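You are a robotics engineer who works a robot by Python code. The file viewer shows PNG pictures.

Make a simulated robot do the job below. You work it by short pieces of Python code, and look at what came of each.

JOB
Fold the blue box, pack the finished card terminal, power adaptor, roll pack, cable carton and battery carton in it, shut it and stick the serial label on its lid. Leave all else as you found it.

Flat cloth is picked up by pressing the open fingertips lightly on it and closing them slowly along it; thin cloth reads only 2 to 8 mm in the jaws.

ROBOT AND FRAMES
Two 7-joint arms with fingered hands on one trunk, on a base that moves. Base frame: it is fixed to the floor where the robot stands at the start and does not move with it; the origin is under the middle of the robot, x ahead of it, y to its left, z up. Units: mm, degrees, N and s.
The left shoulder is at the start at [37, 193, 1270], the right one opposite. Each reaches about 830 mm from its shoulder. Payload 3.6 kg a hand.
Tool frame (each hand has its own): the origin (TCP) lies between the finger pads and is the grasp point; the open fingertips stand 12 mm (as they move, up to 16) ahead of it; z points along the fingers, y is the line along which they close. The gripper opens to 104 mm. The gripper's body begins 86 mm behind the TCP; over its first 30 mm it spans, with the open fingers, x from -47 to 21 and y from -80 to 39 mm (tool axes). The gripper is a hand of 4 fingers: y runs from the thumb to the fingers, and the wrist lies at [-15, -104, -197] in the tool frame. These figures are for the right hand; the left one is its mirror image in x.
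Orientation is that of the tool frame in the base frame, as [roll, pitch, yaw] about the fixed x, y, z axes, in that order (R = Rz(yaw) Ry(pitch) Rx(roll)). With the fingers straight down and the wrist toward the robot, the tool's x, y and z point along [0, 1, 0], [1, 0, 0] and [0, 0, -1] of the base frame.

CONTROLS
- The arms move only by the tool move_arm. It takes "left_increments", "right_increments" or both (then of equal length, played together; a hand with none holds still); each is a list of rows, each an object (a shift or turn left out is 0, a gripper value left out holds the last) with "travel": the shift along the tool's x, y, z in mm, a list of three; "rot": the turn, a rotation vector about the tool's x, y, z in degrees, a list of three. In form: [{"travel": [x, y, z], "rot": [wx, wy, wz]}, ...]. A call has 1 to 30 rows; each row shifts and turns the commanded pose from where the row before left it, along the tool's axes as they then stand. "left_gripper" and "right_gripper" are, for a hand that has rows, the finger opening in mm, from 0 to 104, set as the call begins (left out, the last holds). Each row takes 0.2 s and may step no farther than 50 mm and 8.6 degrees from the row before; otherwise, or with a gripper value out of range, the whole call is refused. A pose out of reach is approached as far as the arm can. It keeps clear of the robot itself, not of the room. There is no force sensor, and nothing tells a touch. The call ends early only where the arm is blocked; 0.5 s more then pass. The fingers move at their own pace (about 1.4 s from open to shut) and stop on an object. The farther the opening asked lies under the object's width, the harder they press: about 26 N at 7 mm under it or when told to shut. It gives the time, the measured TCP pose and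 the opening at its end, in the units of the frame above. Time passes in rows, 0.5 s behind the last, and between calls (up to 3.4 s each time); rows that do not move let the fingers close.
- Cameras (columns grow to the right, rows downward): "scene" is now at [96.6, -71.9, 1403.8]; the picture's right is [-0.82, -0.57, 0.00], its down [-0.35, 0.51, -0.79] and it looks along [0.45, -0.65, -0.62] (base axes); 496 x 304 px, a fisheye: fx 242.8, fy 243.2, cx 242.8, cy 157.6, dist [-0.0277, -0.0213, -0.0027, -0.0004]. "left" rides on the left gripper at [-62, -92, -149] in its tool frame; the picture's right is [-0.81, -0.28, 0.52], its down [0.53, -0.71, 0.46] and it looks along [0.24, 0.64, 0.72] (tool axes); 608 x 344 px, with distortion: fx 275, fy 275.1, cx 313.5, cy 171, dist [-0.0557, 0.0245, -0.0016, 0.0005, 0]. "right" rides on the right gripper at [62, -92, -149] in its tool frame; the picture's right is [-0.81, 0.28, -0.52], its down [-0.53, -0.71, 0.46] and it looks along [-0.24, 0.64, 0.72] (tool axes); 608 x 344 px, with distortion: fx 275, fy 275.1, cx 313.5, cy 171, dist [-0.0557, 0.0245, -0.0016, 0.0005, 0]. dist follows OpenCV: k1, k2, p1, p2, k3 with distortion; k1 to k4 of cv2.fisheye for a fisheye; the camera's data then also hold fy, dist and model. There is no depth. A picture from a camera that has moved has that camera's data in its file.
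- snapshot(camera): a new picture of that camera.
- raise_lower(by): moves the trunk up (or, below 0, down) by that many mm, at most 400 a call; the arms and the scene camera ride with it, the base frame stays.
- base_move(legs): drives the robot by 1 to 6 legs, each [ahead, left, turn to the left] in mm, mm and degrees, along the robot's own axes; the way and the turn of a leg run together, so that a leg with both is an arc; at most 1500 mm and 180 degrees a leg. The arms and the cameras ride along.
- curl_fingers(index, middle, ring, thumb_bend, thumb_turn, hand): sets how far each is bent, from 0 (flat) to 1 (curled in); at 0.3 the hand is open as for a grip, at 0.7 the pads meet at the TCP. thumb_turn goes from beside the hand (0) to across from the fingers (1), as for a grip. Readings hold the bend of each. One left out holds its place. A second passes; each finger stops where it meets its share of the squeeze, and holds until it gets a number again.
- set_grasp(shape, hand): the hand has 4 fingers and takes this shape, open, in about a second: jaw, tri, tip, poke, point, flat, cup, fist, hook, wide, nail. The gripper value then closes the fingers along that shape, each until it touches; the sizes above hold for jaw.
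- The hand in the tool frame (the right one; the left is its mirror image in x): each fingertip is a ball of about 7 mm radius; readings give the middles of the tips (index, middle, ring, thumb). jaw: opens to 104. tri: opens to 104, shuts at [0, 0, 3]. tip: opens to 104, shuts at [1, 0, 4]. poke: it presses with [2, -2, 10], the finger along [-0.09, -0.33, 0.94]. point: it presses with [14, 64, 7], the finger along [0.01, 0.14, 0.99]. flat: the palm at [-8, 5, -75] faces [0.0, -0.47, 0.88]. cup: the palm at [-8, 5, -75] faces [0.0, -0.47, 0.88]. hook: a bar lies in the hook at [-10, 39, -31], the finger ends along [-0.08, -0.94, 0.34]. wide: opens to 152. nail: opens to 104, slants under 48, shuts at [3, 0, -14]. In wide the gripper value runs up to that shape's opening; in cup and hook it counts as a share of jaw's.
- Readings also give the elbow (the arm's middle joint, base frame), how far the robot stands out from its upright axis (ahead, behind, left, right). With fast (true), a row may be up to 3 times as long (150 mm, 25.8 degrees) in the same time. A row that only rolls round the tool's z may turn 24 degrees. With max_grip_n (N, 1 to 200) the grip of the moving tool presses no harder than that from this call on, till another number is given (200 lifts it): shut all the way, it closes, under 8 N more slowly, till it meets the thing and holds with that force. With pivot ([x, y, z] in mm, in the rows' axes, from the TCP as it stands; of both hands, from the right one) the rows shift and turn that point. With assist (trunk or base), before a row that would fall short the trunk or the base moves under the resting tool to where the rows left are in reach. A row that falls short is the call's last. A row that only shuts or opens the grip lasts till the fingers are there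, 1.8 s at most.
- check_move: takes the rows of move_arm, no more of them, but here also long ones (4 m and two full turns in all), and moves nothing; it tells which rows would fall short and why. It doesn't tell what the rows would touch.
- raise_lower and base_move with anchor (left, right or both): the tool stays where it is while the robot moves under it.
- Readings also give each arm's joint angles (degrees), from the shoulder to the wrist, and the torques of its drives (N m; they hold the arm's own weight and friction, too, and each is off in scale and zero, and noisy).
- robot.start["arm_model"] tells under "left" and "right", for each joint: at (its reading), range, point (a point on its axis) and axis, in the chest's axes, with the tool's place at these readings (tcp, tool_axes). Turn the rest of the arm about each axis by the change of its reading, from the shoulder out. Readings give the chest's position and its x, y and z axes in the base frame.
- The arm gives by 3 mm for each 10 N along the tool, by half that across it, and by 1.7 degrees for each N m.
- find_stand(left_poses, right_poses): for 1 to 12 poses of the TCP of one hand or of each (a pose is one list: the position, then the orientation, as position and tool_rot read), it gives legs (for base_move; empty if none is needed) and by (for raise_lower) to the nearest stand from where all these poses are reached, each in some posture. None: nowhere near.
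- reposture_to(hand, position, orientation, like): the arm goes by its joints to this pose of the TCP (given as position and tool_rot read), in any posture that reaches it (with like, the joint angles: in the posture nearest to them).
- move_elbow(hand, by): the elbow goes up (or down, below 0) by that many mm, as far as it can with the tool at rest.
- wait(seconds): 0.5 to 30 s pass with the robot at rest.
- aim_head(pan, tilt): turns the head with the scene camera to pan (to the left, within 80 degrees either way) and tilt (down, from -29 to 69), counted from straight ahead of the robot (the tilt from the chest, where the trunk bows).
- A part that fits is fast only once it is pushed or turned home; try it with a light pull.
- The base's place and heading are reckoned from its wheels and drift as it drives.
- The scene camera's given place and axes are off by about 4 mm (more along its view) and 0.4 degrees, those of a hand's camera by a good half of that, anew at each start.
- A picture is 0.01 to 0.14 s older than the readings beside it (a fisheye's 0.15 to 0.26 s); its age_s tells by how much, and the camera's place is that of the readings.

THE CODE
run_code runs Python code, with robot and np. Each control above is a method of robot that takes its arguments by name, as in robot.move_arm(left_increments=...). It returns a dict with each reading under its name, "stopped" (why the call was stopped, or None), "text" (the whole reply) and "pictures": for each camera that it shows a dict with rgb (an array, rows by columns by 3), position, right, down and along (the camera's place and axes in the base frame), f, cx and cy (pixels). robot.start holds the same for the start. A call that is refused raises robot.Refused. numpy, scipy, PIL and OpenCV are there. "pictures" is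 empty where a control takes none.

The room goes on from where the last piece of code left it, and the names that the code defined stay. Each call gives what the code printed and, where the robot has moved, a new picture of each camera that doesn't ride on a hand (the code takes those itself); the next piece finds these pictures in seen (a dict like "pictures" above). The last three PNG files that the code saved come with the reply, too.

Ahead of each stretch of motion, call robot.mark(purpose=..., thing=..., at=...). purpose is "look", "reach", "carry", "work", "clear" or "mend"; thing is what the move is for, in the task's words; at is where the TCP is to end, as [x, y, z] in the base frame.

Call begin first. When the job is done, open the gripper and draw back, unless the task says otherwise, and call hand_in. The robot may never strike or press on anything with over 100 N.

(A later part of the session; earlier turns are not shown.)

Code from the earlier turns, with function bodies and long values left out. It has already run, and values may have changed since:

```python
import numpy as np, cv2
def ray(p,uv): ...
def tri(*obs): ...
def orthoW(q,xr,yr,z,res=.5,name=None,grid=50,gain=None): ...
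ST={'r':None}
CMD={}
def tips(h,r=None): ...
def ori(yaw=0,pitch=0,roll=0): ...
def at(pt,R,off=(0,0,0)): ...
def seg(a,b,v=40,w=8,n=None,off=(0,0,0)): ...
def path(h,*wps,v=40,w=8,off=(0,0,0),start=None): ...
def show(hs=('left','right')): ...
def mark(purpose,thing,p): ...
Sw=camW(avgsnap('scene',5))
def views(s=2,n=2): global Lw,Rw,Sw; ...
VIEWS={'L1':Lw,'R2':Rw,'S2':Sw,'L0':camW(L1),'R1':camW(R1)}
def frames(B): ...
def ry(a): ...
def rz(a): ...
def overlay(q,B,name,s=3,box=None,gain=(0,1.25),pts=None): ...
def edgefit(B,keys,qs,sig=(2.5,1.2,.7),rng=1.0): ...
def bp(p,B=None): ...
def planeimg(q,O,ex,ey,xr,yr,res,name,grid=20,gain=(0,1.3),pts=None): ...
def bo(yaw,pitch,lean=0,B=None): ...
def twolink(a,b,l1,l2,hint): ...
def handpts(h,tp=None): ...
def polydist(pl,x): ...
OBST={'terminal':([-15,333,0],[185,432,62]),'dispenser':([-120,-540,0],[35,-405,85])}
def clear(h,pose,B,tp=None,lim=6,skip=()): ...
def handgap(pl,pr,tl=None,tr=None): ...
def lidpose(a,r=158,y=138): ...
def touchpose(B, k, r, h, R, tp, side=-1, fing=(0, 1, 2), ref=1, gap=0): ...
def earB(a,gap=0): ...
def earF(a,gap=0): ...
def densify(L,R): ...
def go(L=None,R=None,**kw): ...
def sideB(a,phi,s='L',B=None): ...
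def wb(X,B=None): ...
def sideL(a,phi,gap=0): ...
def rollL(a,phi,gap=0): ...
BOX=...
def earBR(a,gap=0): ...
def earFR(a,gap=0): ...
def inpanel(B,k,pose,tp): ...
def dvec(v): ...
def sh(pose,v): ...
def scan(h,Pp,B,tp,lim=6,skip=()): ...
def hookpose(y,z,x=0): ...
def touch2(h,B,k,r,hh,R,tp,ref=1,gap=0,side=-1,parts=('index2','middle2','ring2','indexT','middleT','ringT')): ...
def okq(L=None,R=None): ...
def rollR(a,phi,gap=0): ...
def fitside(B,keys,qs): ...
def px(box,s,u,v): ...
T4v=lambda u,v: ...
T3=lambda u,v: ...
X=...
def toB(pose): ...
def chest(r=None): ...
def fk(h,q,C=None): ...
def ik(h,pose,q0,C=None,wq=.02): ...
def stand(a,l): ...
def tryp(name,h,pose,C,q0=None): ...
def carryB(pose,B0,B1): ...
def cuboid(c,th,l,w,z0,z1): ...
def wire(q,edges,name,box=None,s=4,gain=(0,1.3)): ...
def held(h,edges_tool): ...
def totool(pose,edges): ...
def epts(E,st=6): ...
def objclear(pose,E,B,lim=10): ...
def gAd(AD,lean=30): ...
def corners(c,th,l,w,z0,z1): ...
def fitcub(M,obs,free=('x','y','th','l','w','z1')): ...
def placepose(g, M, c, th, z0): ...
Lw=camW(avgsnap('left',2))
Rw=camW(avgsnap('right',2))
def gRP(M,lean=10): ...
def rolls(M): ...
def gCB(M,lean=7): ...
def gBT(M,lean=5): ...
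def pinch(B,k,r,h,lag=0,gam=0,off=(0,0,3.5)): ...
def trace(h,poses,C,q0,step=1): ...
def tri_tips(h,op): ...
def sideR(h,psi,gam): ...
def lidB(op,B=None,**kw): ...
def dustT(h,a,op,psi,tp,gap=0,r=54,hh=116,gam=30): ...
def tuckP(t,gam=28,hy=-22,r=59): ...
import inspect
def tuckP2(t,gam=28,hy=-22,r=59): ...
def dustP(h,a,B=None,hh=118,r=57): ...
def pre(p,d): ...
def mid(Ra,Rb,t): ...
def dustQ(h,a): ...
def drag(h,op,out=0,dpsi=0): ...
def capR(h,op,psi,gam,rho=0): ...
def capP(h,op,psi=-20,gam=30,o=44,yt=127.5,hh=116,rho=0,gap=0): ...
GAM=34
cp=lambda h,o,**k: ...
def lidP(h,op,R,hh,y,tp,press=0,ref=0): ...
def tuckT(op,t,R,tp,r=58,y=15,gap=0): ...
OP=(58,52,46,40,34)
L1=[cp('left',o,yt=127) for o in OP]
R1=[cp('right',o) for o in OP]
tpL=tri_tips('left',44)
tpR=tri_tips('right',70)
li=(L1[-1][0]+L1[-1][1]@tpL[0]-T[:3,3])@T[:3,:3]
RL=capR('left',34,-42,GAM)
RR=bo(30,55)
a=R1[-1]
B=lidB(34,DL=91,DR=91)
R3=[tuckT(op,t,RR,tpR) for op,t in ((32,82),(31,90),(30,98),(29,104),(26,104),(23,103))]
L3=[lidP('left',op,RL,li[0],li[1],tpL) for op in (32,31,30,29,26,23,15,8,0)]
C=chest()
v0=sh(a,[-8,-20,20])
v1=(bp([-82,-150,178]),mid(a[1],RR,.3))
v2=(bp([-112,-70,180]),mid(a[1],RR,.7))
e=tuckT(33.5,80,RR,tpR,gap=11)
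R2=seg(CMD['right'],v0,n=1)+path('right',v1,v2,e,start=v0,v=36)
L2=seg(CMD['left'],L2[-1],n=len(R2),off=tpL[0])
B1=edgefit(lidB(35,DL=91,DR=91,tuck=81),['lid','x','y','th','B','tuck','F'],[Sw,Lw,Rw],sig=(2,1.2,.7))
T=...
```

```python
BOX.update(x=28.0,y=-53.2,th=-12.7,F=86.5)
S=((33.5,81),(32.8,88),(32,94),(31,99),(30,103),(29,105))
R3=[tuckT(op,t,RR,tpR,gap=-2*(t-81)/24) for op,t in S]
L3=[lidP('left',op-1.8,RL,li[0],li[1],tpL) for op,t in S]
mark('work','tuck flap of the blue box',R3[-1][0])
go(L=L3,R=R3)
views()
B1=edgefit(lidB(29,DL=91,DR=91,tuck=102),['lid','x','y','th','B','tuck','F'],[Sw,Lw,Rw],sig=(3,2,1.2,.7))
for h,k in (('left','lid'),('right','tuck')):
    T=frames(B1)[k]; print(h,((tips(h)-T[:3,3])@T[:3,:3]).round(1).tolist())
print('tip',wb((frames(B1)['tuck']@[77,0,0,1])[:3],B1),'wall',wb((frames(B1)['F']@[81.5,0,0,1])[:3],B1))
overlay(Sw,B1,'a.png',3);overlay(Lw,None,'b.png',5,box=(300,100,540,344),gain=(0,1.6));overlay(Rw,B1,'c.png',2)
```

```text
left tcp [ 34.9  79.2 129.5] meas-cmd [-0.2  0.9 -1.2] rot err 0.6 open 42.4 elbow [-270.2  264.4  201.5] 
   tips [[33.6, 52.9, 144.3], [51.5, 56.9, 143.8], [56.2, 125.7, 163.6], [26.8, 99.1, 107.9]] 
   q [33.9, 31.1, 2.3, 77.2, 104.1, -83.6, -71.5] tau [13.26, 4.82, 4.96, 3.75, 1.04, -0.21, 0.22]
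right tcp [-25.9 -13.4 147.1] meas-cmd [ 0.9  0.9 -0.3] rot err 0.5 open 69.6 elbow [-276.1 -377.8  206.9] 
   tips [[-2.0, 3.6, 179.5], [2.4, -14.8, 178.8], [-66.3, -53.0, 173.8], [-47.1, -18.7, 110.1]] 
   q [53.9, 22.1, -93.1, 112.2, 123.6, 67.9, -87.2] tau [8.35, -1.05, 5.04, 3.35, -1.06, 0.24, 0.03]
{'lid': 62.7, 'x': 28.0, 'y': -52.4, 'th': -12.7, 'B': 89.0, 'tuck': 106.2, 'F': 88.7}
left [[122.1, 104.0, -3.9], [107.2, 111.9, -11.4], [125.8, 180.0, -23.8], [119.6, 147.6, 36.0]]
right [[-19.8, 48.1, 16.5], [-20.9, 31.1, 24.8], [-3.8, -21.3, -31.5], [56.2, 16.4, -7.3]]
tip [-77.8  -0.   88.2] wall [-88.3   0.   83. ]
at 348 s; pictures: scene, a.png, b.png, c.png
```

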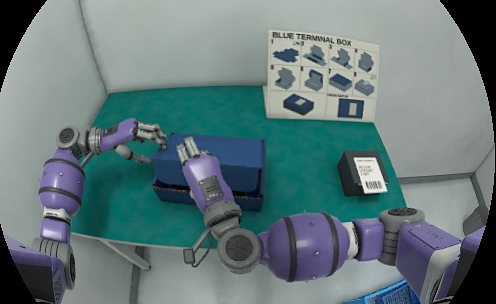

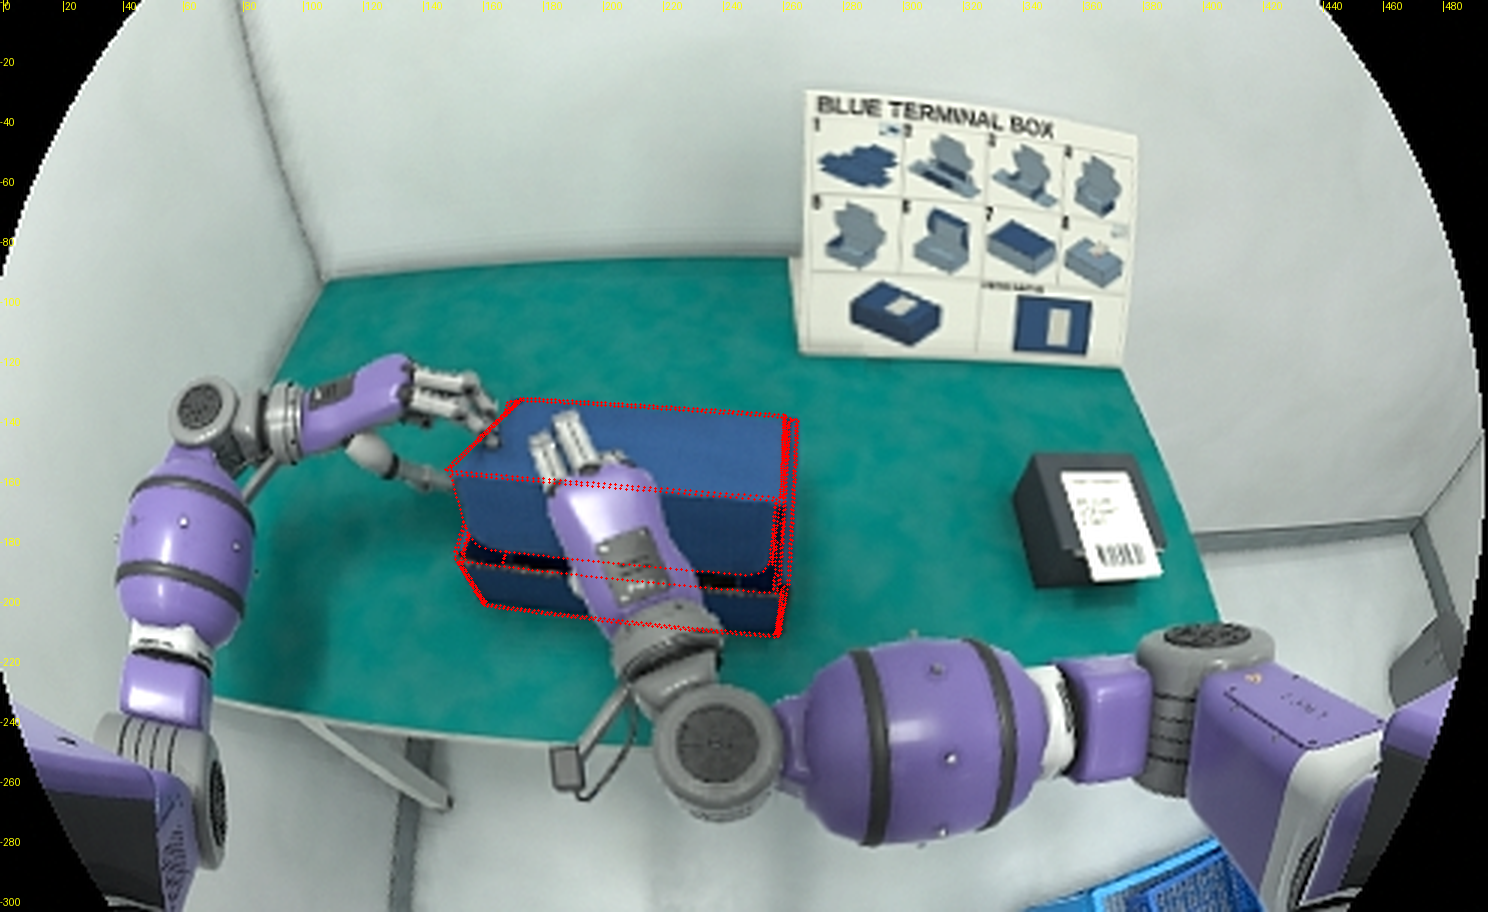

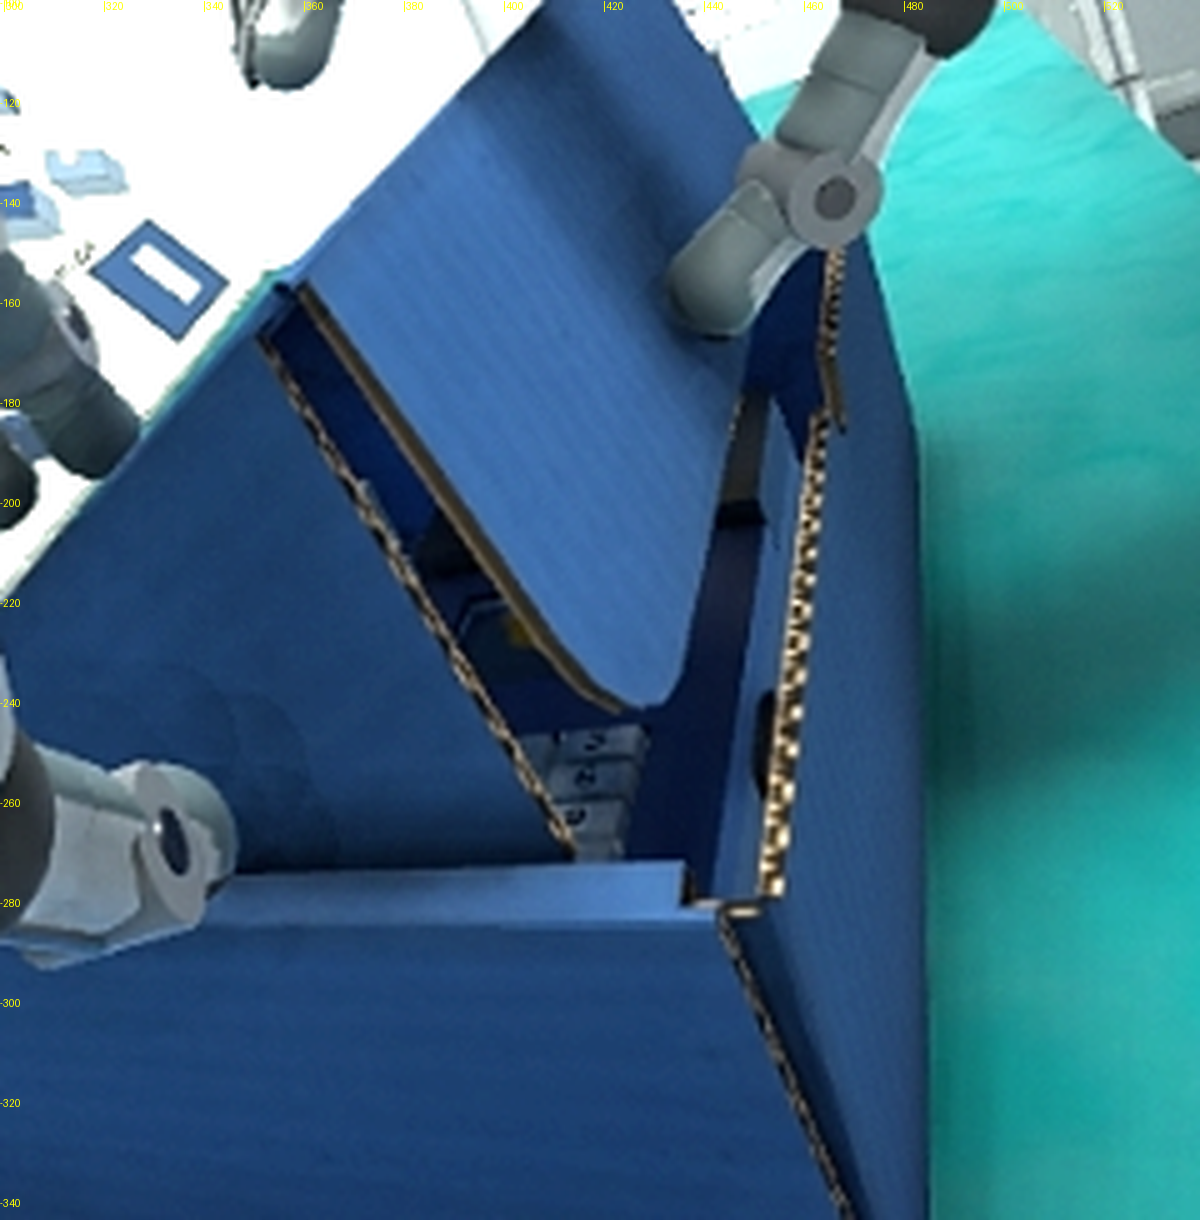

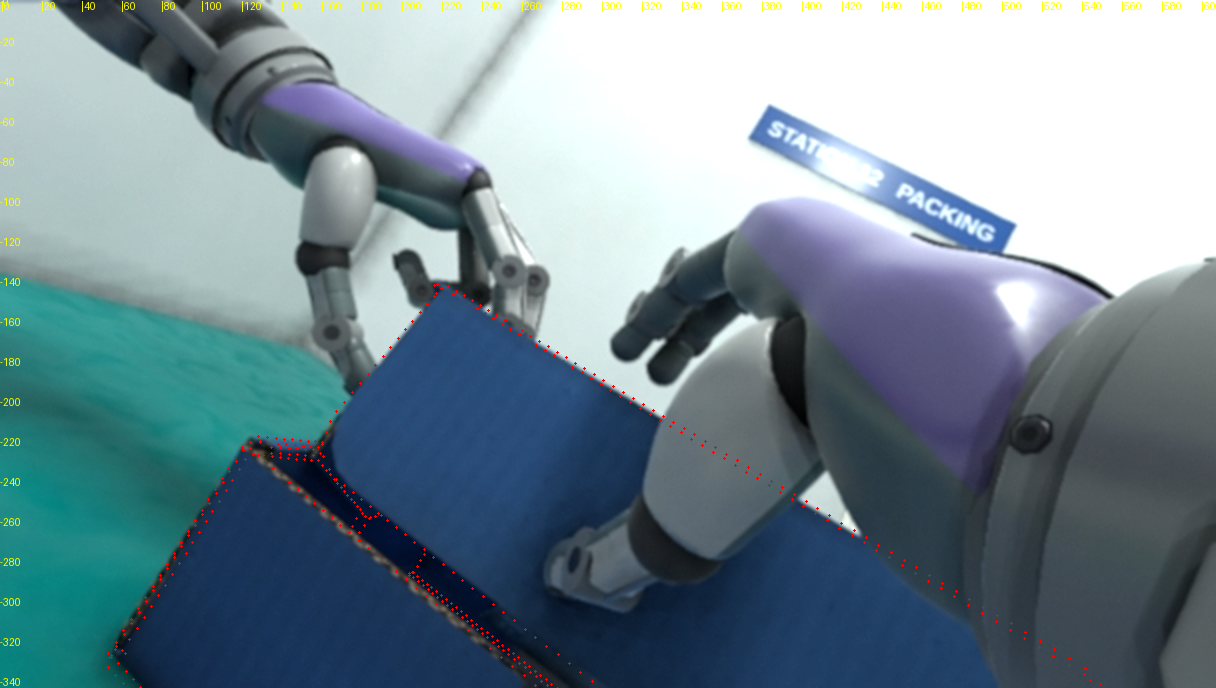

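```python
S=((27,104),(25,103),(23.3,101.5))
R4=[tuckT(op,t,RR,tpR,gap=-1.5) for op,t in S]
L4=[lidP('left',op-1.8,RL,li[0],li[1],tpL) for op,t in S]
R4+=[sh(R4[-1],[-5,0,1]),sh(R4[-1],[-16,-3,6]),sh(R4[-1],[-28,-18,14])]
L4+=[lidP('left',op,RL,li[0],li[1],tpL) for op in (20,17,12)]
mark('work','lid of the blue box',L4[-1][0])
go(L=L4,R=R4)
views()
B1=edgefit(lidB(14,DL=91,DR=91,tuck=92),['lid','x','y','th','B','tuck','F'],[Sw,Lw,Rw],sig=(3,2,1.2,.7))
T=frames(B1)['lid']; print(((tips('left')-T[:3,3])@T[:3,:3]).round(1).tolist())
overlay(Sw,B1,'a.png',3);overlay(Lw,None,'b.png',2);overlay(Rw,None,'c.png',2)
```

```text
left tcp [ 22.6  81.4 100.2] meas-cmd [ 0.1  0.3 -0.8] rot err 0.2 open 44.2 elbow [-281.7  261.6  194.4] 
   tips [[22.2, 54.8, 116.9], [39.0, 58.4, 113.9], [43.8, 127.7, 134.8], [14.5, 101.6, 78.8]] 
   q [31.0, 30.2, 2.8, 75.7, 103.8, -83.3, -75.8] tau [10.6, 4.8, 4.37, 3.75, 0.57, -0.33, 0.24]
right tcp [-63.8 -24.9 146.8] meas-cmd [-0.1 -0.6  1.2] rot err 0.4 open 69.9 elbow [-294.9 -391.4  203.3] 
   tips [[-40.0, -8.0, 179.3], [-35.6, -26.4, 178.6], [-104.3, -64.6, 173.3], [-85.7, -31.3, 110.3]] 
   q [51.3, 25.1, -95.9, 117.7, 119.7, 71.3, -88.4] tau [7.17, -1.55, 4.39, 4.93, -1.04, 0.07, 0.07]
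{'lid': 76.7, 'x': 28.0, 'y': -51.4, 'th': -12.8, 'B': 89.0, 'tuck': 99.3, 'F': 87.3}
[[121.8, 102.3, -3.9], [106.0, 109.5, -5.0], [121.4, 178.1, -22.5], [129.7, 146.2, 37.3]]
at 350 s; pictures: scene, a.png, b.png, c.png
```

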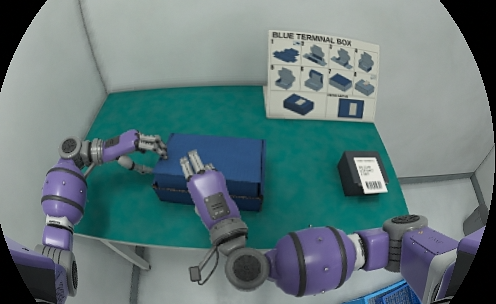

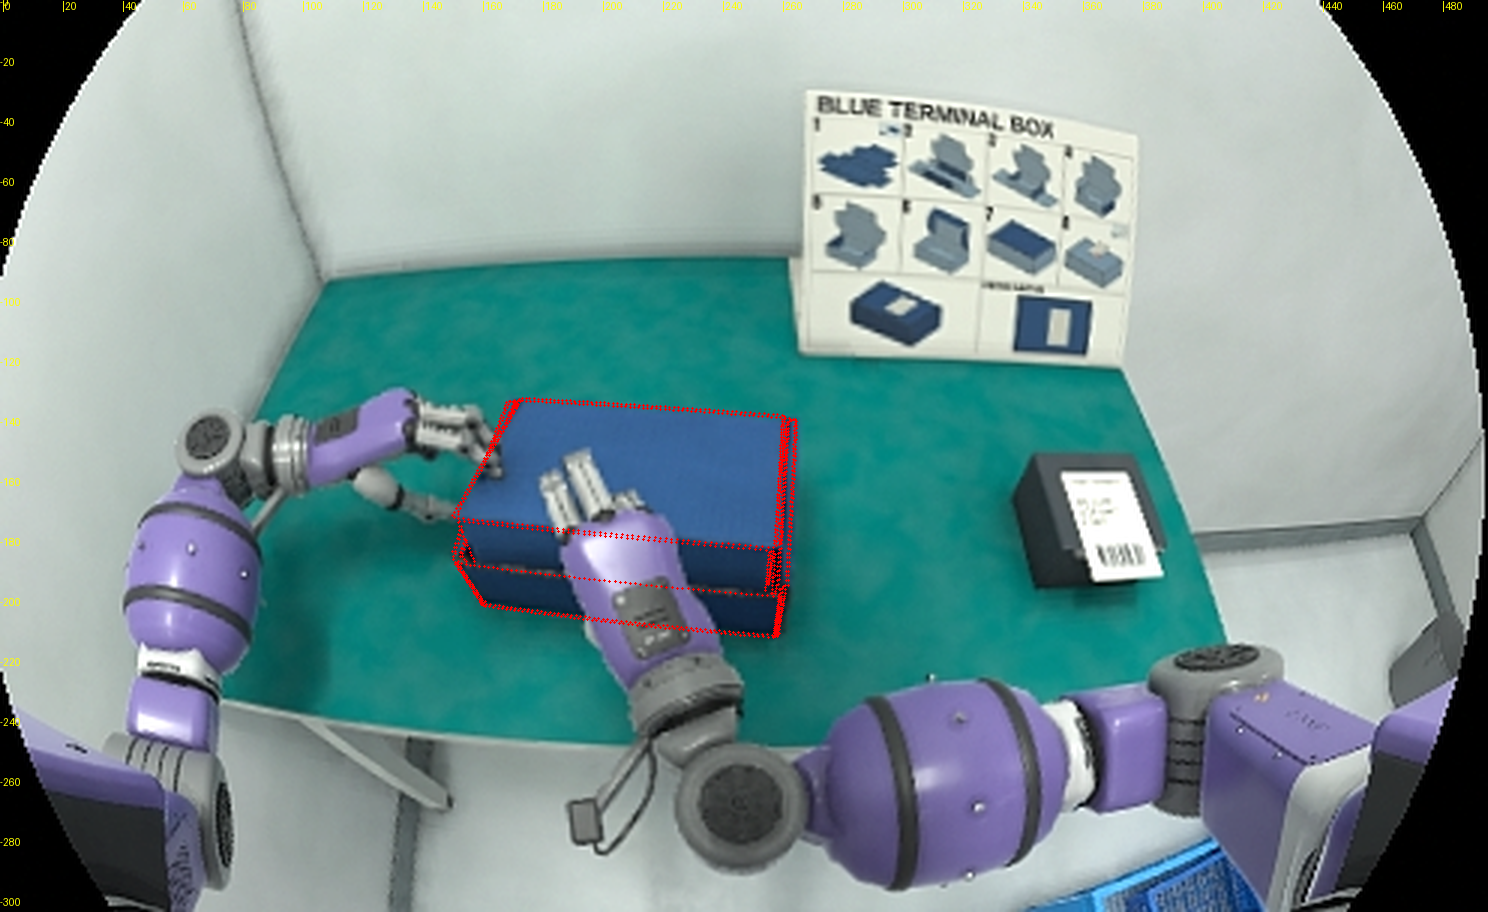

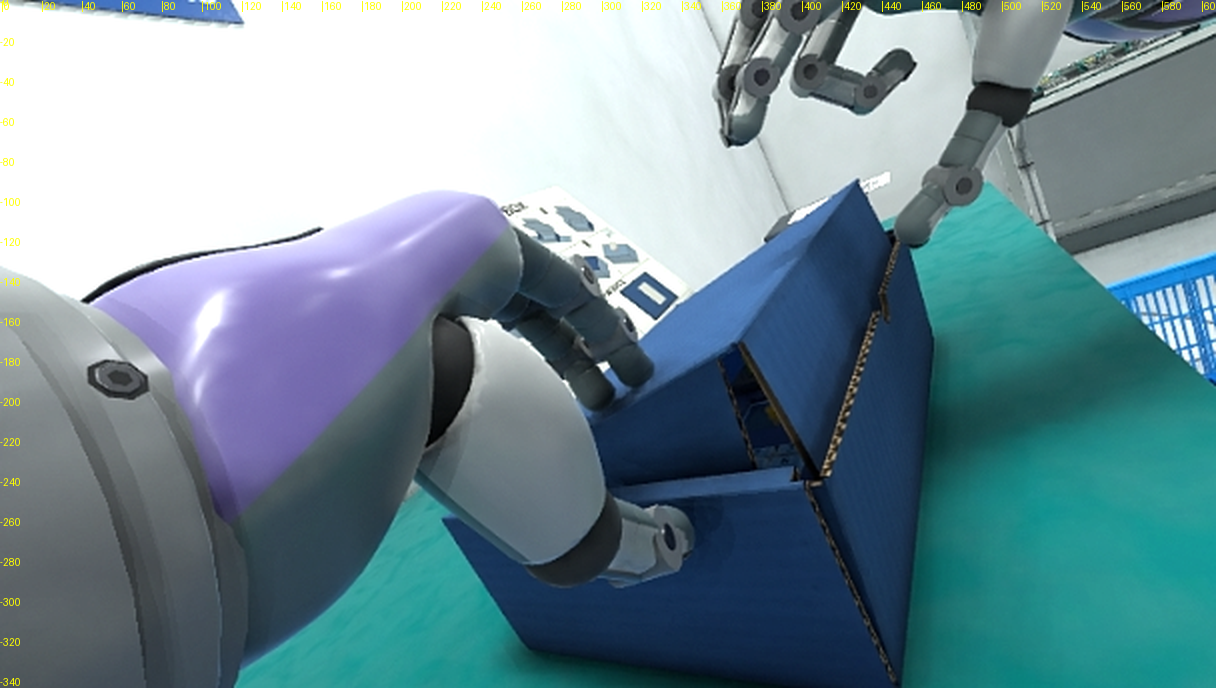

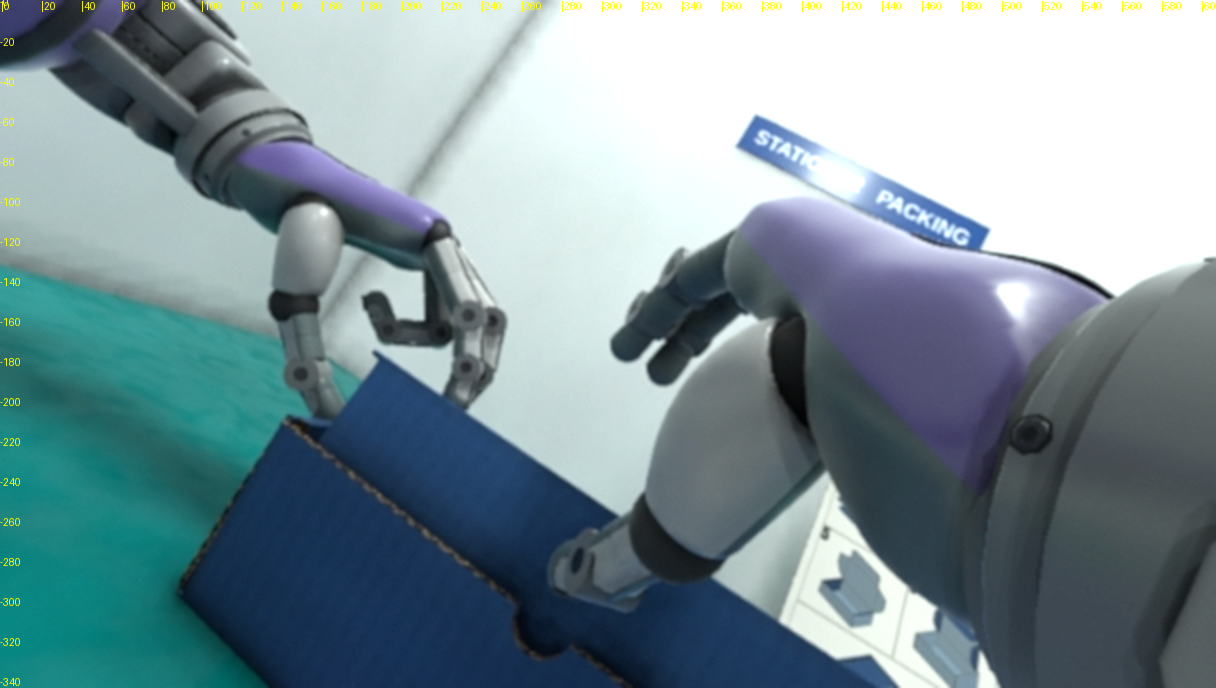

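```python
print(list(VIEWS.keys()))
overlay(VIEWS['R21'],None,'a.png',6,box=(380,0,608,115),gain=(0,1.0))
overlay(VIEWS['R20'],None,'b.png',7,box=(425,0,608,140),gain=(0,1.0))
overlay(VIEWS['R12'],None,'c.png',2,gain=(0,1.0))
```

```text
['L1', 'R2', 'S2', 'L0', 'R1', 'S3', 'L3', 'R3', 'S1', 'L4', 'S5', 'S6', 'L6', 'S7', 'L7', 'R7', 'L8', 'R9', 'S9', 'R10', 'R11', 'R12', 'S13', 'R13', 'L13', 'R20', 'L20', 'R21', 'L21', 'S21']
at 350 s; pictures: a.png, b.png, c.png
```

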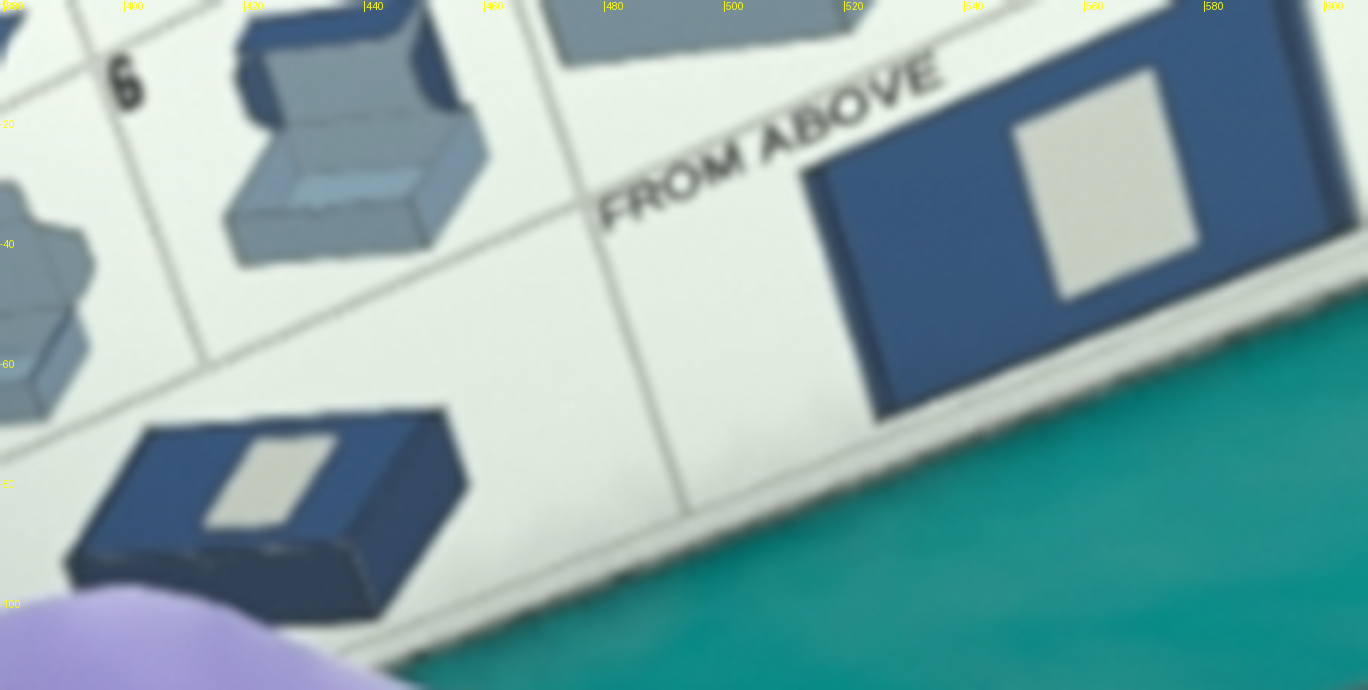

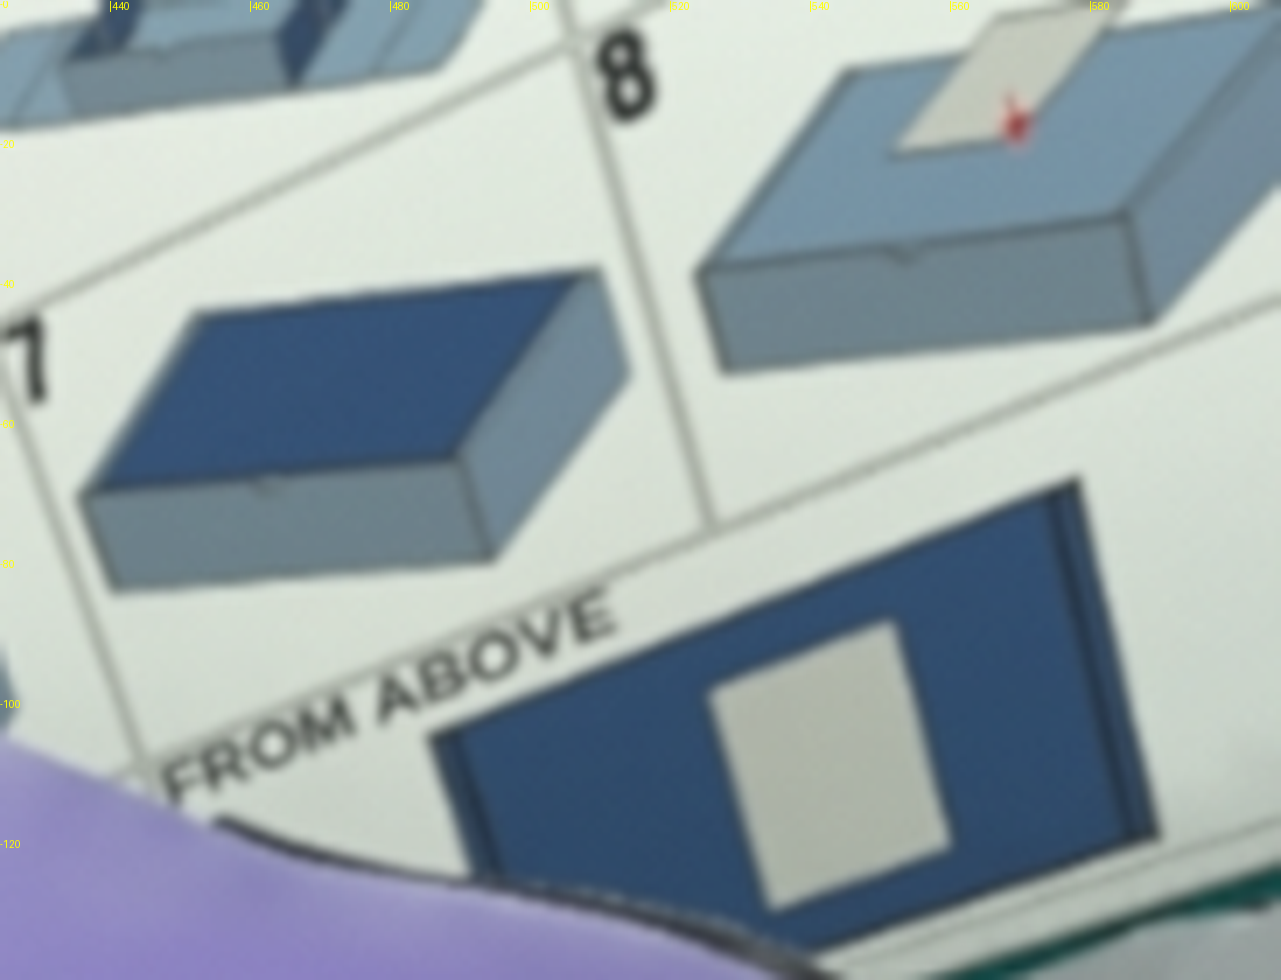

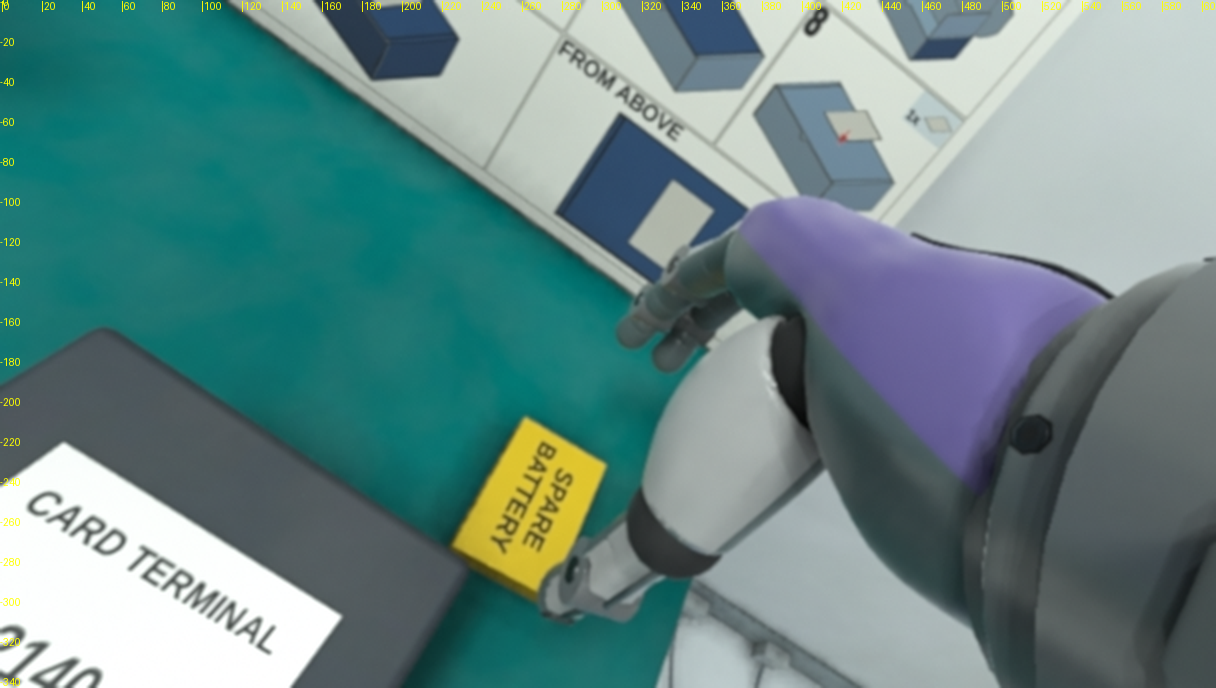

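```python
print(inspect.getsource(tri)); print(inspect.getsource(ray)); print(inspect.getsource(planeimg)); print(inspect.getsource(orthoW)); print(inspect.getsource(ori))
a21=lambda u,v:((u+.5)/6-.5+380,(v+.5)/6-.5); a20=lambda u,v:((u+.5)/7-.5+425,(v+.5)/7-.5)
p21=dict(TL=(802,172),BL=(877,424),BR=(1357,228),a=(1012,127),b=(1153,68),c=(1199,241),d=(1062,301))
p20=dict(TL=(428,738),TR=(1080,476),BR=(1159,837),a=(708,692),b=(893,620),c=(951,846),d=(770,912))
def nrm(q,uv):
    d=ray(q,*uv) if ray.__code__.co_argcount==3 else ray(q,uv); return np.array([d@q['right'],d@q['down']])/(d@q['along'])
n21={k:nrm(VIEWS['R21'],a21(*v)) for k,v in p21.items()}; n20={k:nrm(VIEWS['R20'],a20(*v)) for k,v in p20.items()}
ks=['TL','BR','a','b','c','d']
H,_=cv2.findHomography(np.array([n21[k] for k in ks]),np.array([n20[k] for k in ks]))
n20['BL']=cv2.perspectiveTransform(n21['BL'].reshape(1,1,2),H).ravel()
H2=cv2.getPerspectiveTransform(np.float32([n20[k] for k in ('TL','TR','BR','BL')]),np.float32([[88,134.5],[88,-134.5],[-88,-134.5],[-88,134.5]]))
X=cv2.perspectiveTransform(np.array([[n20[k] for k in 'abcd']]),H2)[0]; print(X.round(1),X.mean(0))
```

```text
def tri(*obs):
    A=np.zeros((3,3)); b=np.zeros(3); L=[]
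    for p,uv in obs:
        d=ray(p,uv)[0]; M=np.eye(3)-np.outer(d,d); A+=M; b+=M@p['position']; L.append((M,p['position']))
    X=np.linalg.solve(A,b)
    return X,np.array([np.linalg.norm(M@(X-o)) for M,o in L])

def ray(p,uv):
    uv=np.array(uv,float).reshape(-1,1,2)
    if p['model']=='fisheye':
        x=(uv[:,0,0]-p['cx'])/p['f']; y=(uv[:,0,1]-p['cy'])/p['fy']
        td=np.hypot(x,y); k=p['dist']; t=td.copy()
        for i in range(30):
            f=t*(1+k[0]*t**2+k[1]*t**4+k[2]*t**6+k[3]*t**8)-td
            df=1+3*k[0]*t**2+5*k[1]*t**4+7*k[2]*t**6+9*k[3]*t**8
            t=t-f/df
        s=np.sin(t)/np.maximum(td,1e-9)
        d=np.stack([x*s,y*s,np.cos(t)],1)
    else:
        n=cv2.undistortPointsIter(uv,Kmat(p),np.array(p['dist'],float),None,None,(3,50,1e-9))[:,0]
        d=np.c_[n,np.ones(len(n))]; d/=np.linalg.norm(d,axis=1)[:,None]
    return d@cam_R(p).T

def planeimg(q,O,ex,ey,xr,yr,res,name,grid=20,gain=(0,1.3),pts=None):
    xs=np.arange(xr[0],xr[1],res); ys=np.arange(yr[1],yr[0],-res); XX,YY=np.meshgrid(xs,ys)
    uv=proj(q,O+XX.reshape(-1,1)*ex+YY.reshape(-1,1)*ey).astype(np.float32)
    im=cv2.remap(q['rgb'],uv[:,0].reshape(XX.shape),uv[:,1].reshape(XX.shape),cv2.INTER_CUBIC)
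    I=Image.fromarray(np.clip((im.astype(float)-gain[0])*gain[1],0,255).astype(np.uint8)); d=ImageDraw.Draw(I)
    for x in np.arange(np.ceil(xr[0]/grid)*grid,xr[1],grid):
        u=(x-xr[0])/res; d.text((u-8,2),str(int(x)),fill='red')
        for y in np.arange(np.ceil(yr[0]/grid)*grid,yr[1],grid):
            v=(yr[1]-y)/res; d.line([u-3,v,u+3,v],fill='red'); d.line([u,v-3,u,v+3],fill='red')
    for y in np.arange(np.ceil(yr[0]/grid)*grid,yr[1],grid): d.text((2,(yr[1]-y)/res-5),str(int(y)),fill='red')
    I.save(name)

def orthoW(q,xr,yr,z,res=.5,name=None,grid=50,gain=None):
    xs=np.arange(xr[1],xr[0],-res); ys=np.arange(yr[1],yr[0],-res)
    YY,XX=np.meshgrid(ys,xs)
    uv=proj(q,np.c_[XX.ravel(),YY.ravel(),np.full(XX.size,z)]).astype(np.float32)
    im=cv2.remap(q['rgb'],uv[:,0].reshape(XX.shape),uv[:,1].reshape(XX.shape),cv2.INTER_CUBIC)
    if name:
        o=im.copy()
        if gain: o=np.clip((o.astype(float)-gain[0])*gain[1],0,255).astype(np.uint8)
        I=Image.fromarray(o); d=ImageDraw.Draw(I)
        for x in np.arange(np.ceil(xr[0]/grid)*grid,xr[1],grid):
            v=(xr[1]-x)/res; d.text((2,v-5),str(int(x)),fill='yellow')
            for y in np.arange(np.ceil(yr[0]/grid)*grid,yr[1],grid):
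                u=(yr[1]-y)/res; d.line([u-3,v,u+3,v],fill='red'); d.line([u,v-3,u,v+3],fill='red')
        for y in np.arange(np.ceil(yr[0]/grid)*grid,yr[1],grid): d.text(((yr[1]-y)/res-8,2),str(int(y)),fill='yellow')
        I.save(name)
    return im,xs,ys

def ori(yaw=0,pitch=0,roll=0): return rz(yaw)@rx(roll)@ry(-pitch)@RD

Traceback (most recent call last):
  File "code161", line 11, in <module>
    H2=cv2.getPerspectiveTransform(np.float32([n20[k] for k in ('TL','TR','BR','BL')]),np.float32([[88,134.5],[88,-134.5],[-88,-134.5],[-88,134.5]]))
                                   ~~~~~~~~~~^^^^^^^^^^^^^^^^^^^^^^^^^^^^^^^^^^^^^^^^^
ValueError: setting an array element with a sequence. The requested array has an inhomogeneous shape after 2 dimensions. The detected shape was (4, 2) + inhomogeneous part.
at 350 s; pictures: none, as the robot has not moved
```

```python
n21={k:v.ravel() for k,v in n21.items()}; n20={k:v.ravel() for k,v in n20.items()}
H2=cv2.getPerspectiveTransform(np.float32([n20[k] for k in ('TL','TR','BR','BL')]),np.float32([[88,134.5],[88,-134.5],[-88,-134.5],[-88,134.5]]))
X=cv2.perspectiveTransform(np.array([[n20[k] for k in 'abcd']]),H2)[0]; print(X.round(1),X.mean(0))
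overlay(VIEWS['R10'],None,'a.png',2,gain=(0,1.0)); overlay(VIEWS['R11'],None,'b.png',2,gain=(0,1.0))
overlay(Sw,None,'c.png',10,box=(325,140,405,210),gain=(0,1.2))
```

```text
[[ 57.7  18.3]
 [ 57.5 -57.7]
 [-57.5 -58.4]
 [-58.3  17.8]] [ -0.2 -20. ]
at 350 s; pictures: a.png, b.png, c.png
```

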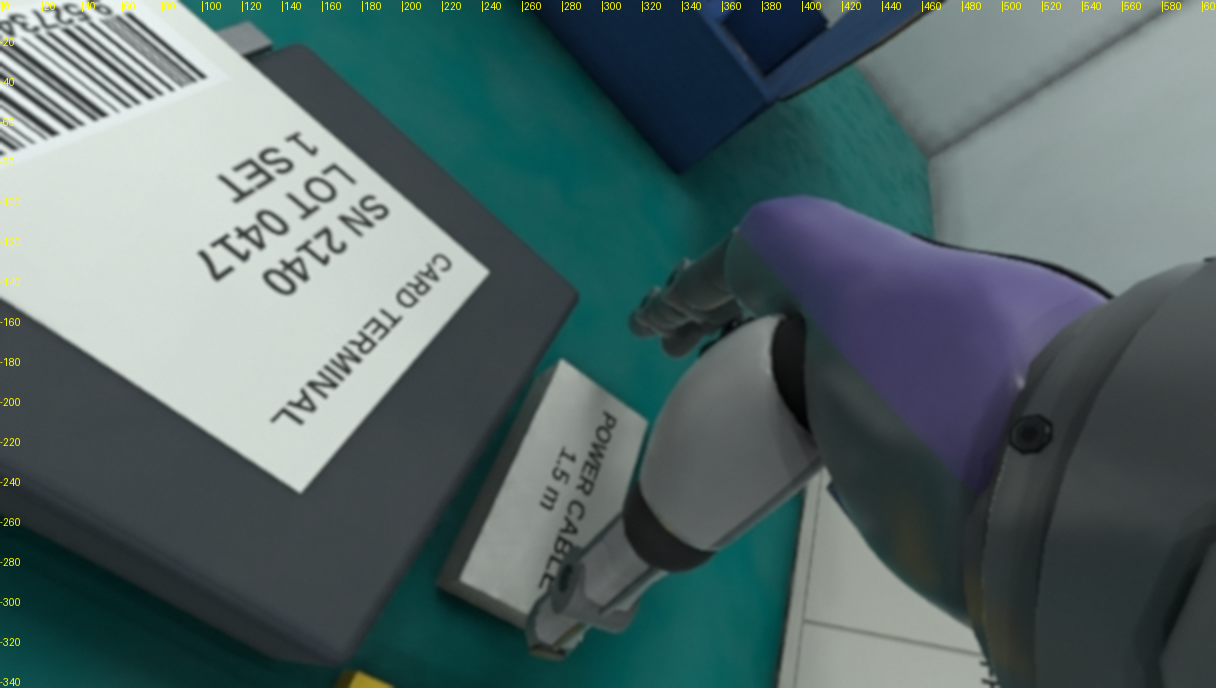

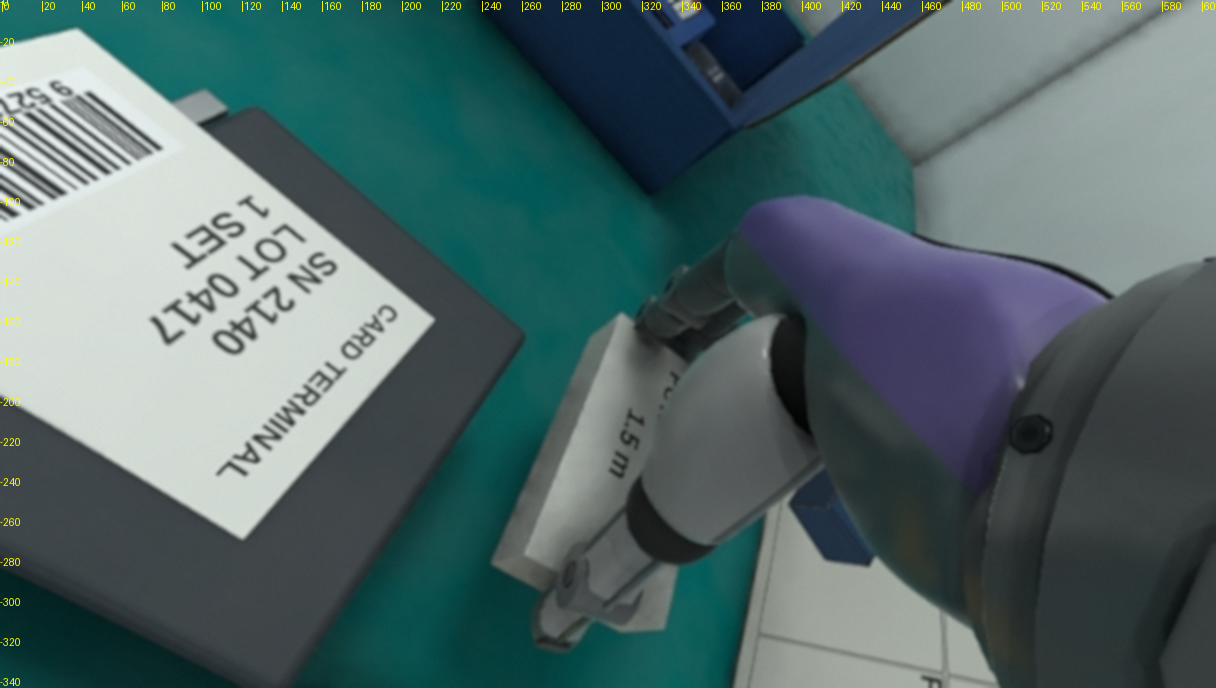

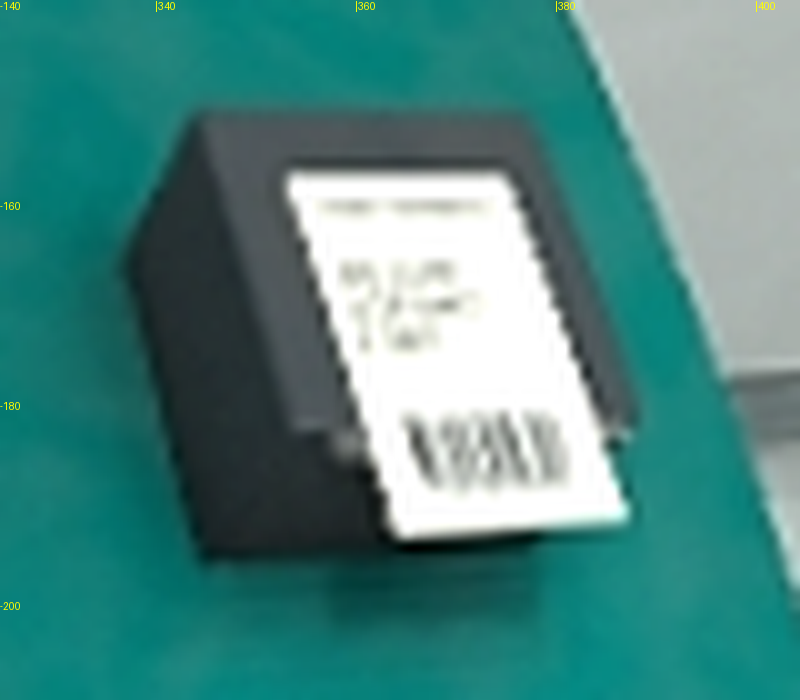

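```python
C=chest(); qR0=np.array(ST['r']['right_joint angles'])
LAB=np.array([[-112,-427,71],[-122,-503,71],[-8,-516,71],[1,-439,71.]]); lyaw=-6.3
nc=(LAB[0]+LAB[1])/2
tp0=tri_tips('right',0); BS=lidB(0,tuck=92,DL=91,DR=91)
print(OBST)
for yo in (0,15,25):
    Rg=ori(lyaw+yo,74); g=at(nc+rz(lyaw)@[14,0,0],Rg,(0,0,3.5))
    pg=(g[0]-rz(lyaw+yo)@[55,0,0],Rg)
    Pth=path('right',(np.array([-130,-200,160.]),mid(CMD['right'][1],Rg,.5)),pg,g)
    q=trace('right',Pth,C,qR0,step=99); print(yo,okq(R=Pth),clear('right',g,BS,tri_tips('right',24),lim=20))
    for tilt in (16,22):
        Rp=rz(BOX['th'])@ry(tilt)@ori(yo,90); far=bp([57.5,-20,85.5]); p=at(far-rz(BOX['th'])@ry(tilt)@[101,0,0],Rp,(0,0,3.5))
        Pp=path('right',((g[0]+p[0])/2+[0,0,70],mid(Rg,Rp,.5)),p,start=g)
        trace('right',Pp,C,q,step=99); print('   ',tilt,wb(p[0]).round(),okq(R=Pth+Pp),clear('right',p,BS,tp0,lim=14))
```

```text
{'dispenser': ([-80, -542, 0], [28, -412, 72]), 'label': ([-124, -517, 68], [2, -427, 73]), 'card': ([245, -620, 0], [330, -250, 260])}
  0 [-101, -29, 148] e0.0 [50, 30, -97, 121, 114, 74, -87] elb [-310, -417, 207] wr [-288, -131, 169] sw 346
  13 [-40, -432, 72] e0.0 [42, 62, -100, 86, 92, 96, -23] elb [-408, -535, 292] wr [-325, -457, 26] sw 478
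0 ok {'index2/label': 16, 'indexT/dispenser': 16, 'indexT/label': 9, 'middle2/label': 15, 'middleT/dispenser': 18, 'middleT/label': 9, 'thumb2/label': 10, 'thumbT/label': 9}
  0 [-41, -398, 87] e0.0 [43, 62, -100, 94, 92, 95, -31] elb [-404, -535, 293] wr [-318, -421, 41] sw 453
  11 [-43, -20, 114] e0.0 [44, 7, -94, 82, 98, 97, -76] elb [-301, -293, 170] wr [-235, -30, 68] sw 493
    16 [-43. -20. 114.] ok {'thumb1/F': 0, 'thumb1/lid': 7, 'thumb1/tuck': 7, 'thumb2/F': 3, 'thumb2/lid': 4, 'thumb2/tuck': 4, 'thumbT/lid': 13}
  0 [-40, -398, 88] e0.0 [44, 63, -100, 94, 92, 94, -31] elb [-405, -536, 295] wr [-318, -421, 44] sw 451
  11 [-39, -20, 125] e0.0 [46, 9, -93, 90, 105, 96, -82] elb [-295, -304, 174] wr [-235, -30, 102] sw 467
    22 [-39. -20. 125.] ok {}
  0 [-101, -29, 148] e0.0 [50, 31, -97, 121, 114, 72, -85] elb [-310, -421, 211] wr [-286, -136, 169] sw 345
  14 [-40, -433, 72] e0.0 [47, 64, -105, 77, 81, 93, -8] elb [-402, -540, 302] wr [-320, -515, 26] sw 505
15 ok {'index2/label': 16, 'indexT/dispenser': 18, 'indexT/label': 9, 'middle2/label': 15, 'middleT/dispenser': 16, 'middleT/label': 9, 'ring2/label': 19, 'thumb2/label': 10, 'thumbT/label': 9}
  0 [-40, -399, 87] e0.0 [48, 65, -104, 86, 81, 90, -16] elb [-402, -543, 309] wr [-313, -479, 41] sw 477
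  11 [-43, -21, 114] e0.0 [47, 16, -96, 88, 96, 87, -65] elb [-300, -341, 179] wr [-236, -82, 65] sw 472
    16 [-43. -21. 114.] ok {'thumb1/F': 0, 'thumb1/lid': 7, 'thumb1/tuck': 7, 'thumb2/F': 2, 'thumb2/lid': 4, 'thumb2/tuck': 4, 'thumbT/lid': 13}
  0 [-40, -399, 88] e0.0 [48, 65, -104, 87, 81, 90, -16] elb [-403, -544, 311] wr [-313, -479, 43] sw 475
  11 [-39, -21, 125] e0.0 [48, 18, -95, 96, 104, 85, -70] elb [-294, -352, 186] wr [-236, -82, 98] sw 446
    22 [-39. -21. 125.] ok {}
  0 [-101, -29, 148] e0.0 [51, 32, -98, 122, 114, 71, -85] elb [-309, -425, 213] wr [-285, -140, 169] sw 344
  14 [-40, -434, 72] e0.0 [49, 63, -107, 69, 73, 94, 2] elb [-394, -538, 302] wr [-308, -552, 26] sw 527
25 ok {'flange/table': 19, 'index2/label': 16, 'indexT/dispenser': 19, 'indexT/label': 9, 'middle2/label': 15, 'middleT/dispenser': 15, 'middleT/label': 9, 'ring2/label': 16, 'thumb2/label': 10, 'thumbT/label': 9}
  0 [-40, -399, 87] e0.0 [51, 65, -107, 80, 73, 90, -5] elb [-396, -544, 313] wr [-302, -516, 40] sw 498
  11 [-43, -21, 114] e0.0 [49, 21, -97, 90, 93, 80, -55] elb [-298, -367, 189] wr [-229, -117, 61] sw 466
    16 [-43. -21. 114.] ok {'thumb1/F': -2, 'thumb1/lid': 4, 'thumb1/tuck': 4, 'thumb2/F': 1, 'thumb2/lid': 3, 'thumb2/tuck': 3, 'thumbT/lid': 13}
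  0 [-40, -399, 88] e0.0 [51, 65, -107, 80, 73, 89, -5] elb [-396, -545, 315] wr [-302, -516, 43] sw 496
  11 [-39, -21, 125] e0.0 [50, 23, -97, 97, 101, 78, -59] elb [-293, -379, 197] wr [-230, -116, 92] sw 440
    22 [-39. -21. 125.] ok {'thumb1/F': 13}
at 350 s; pictures: scene
```

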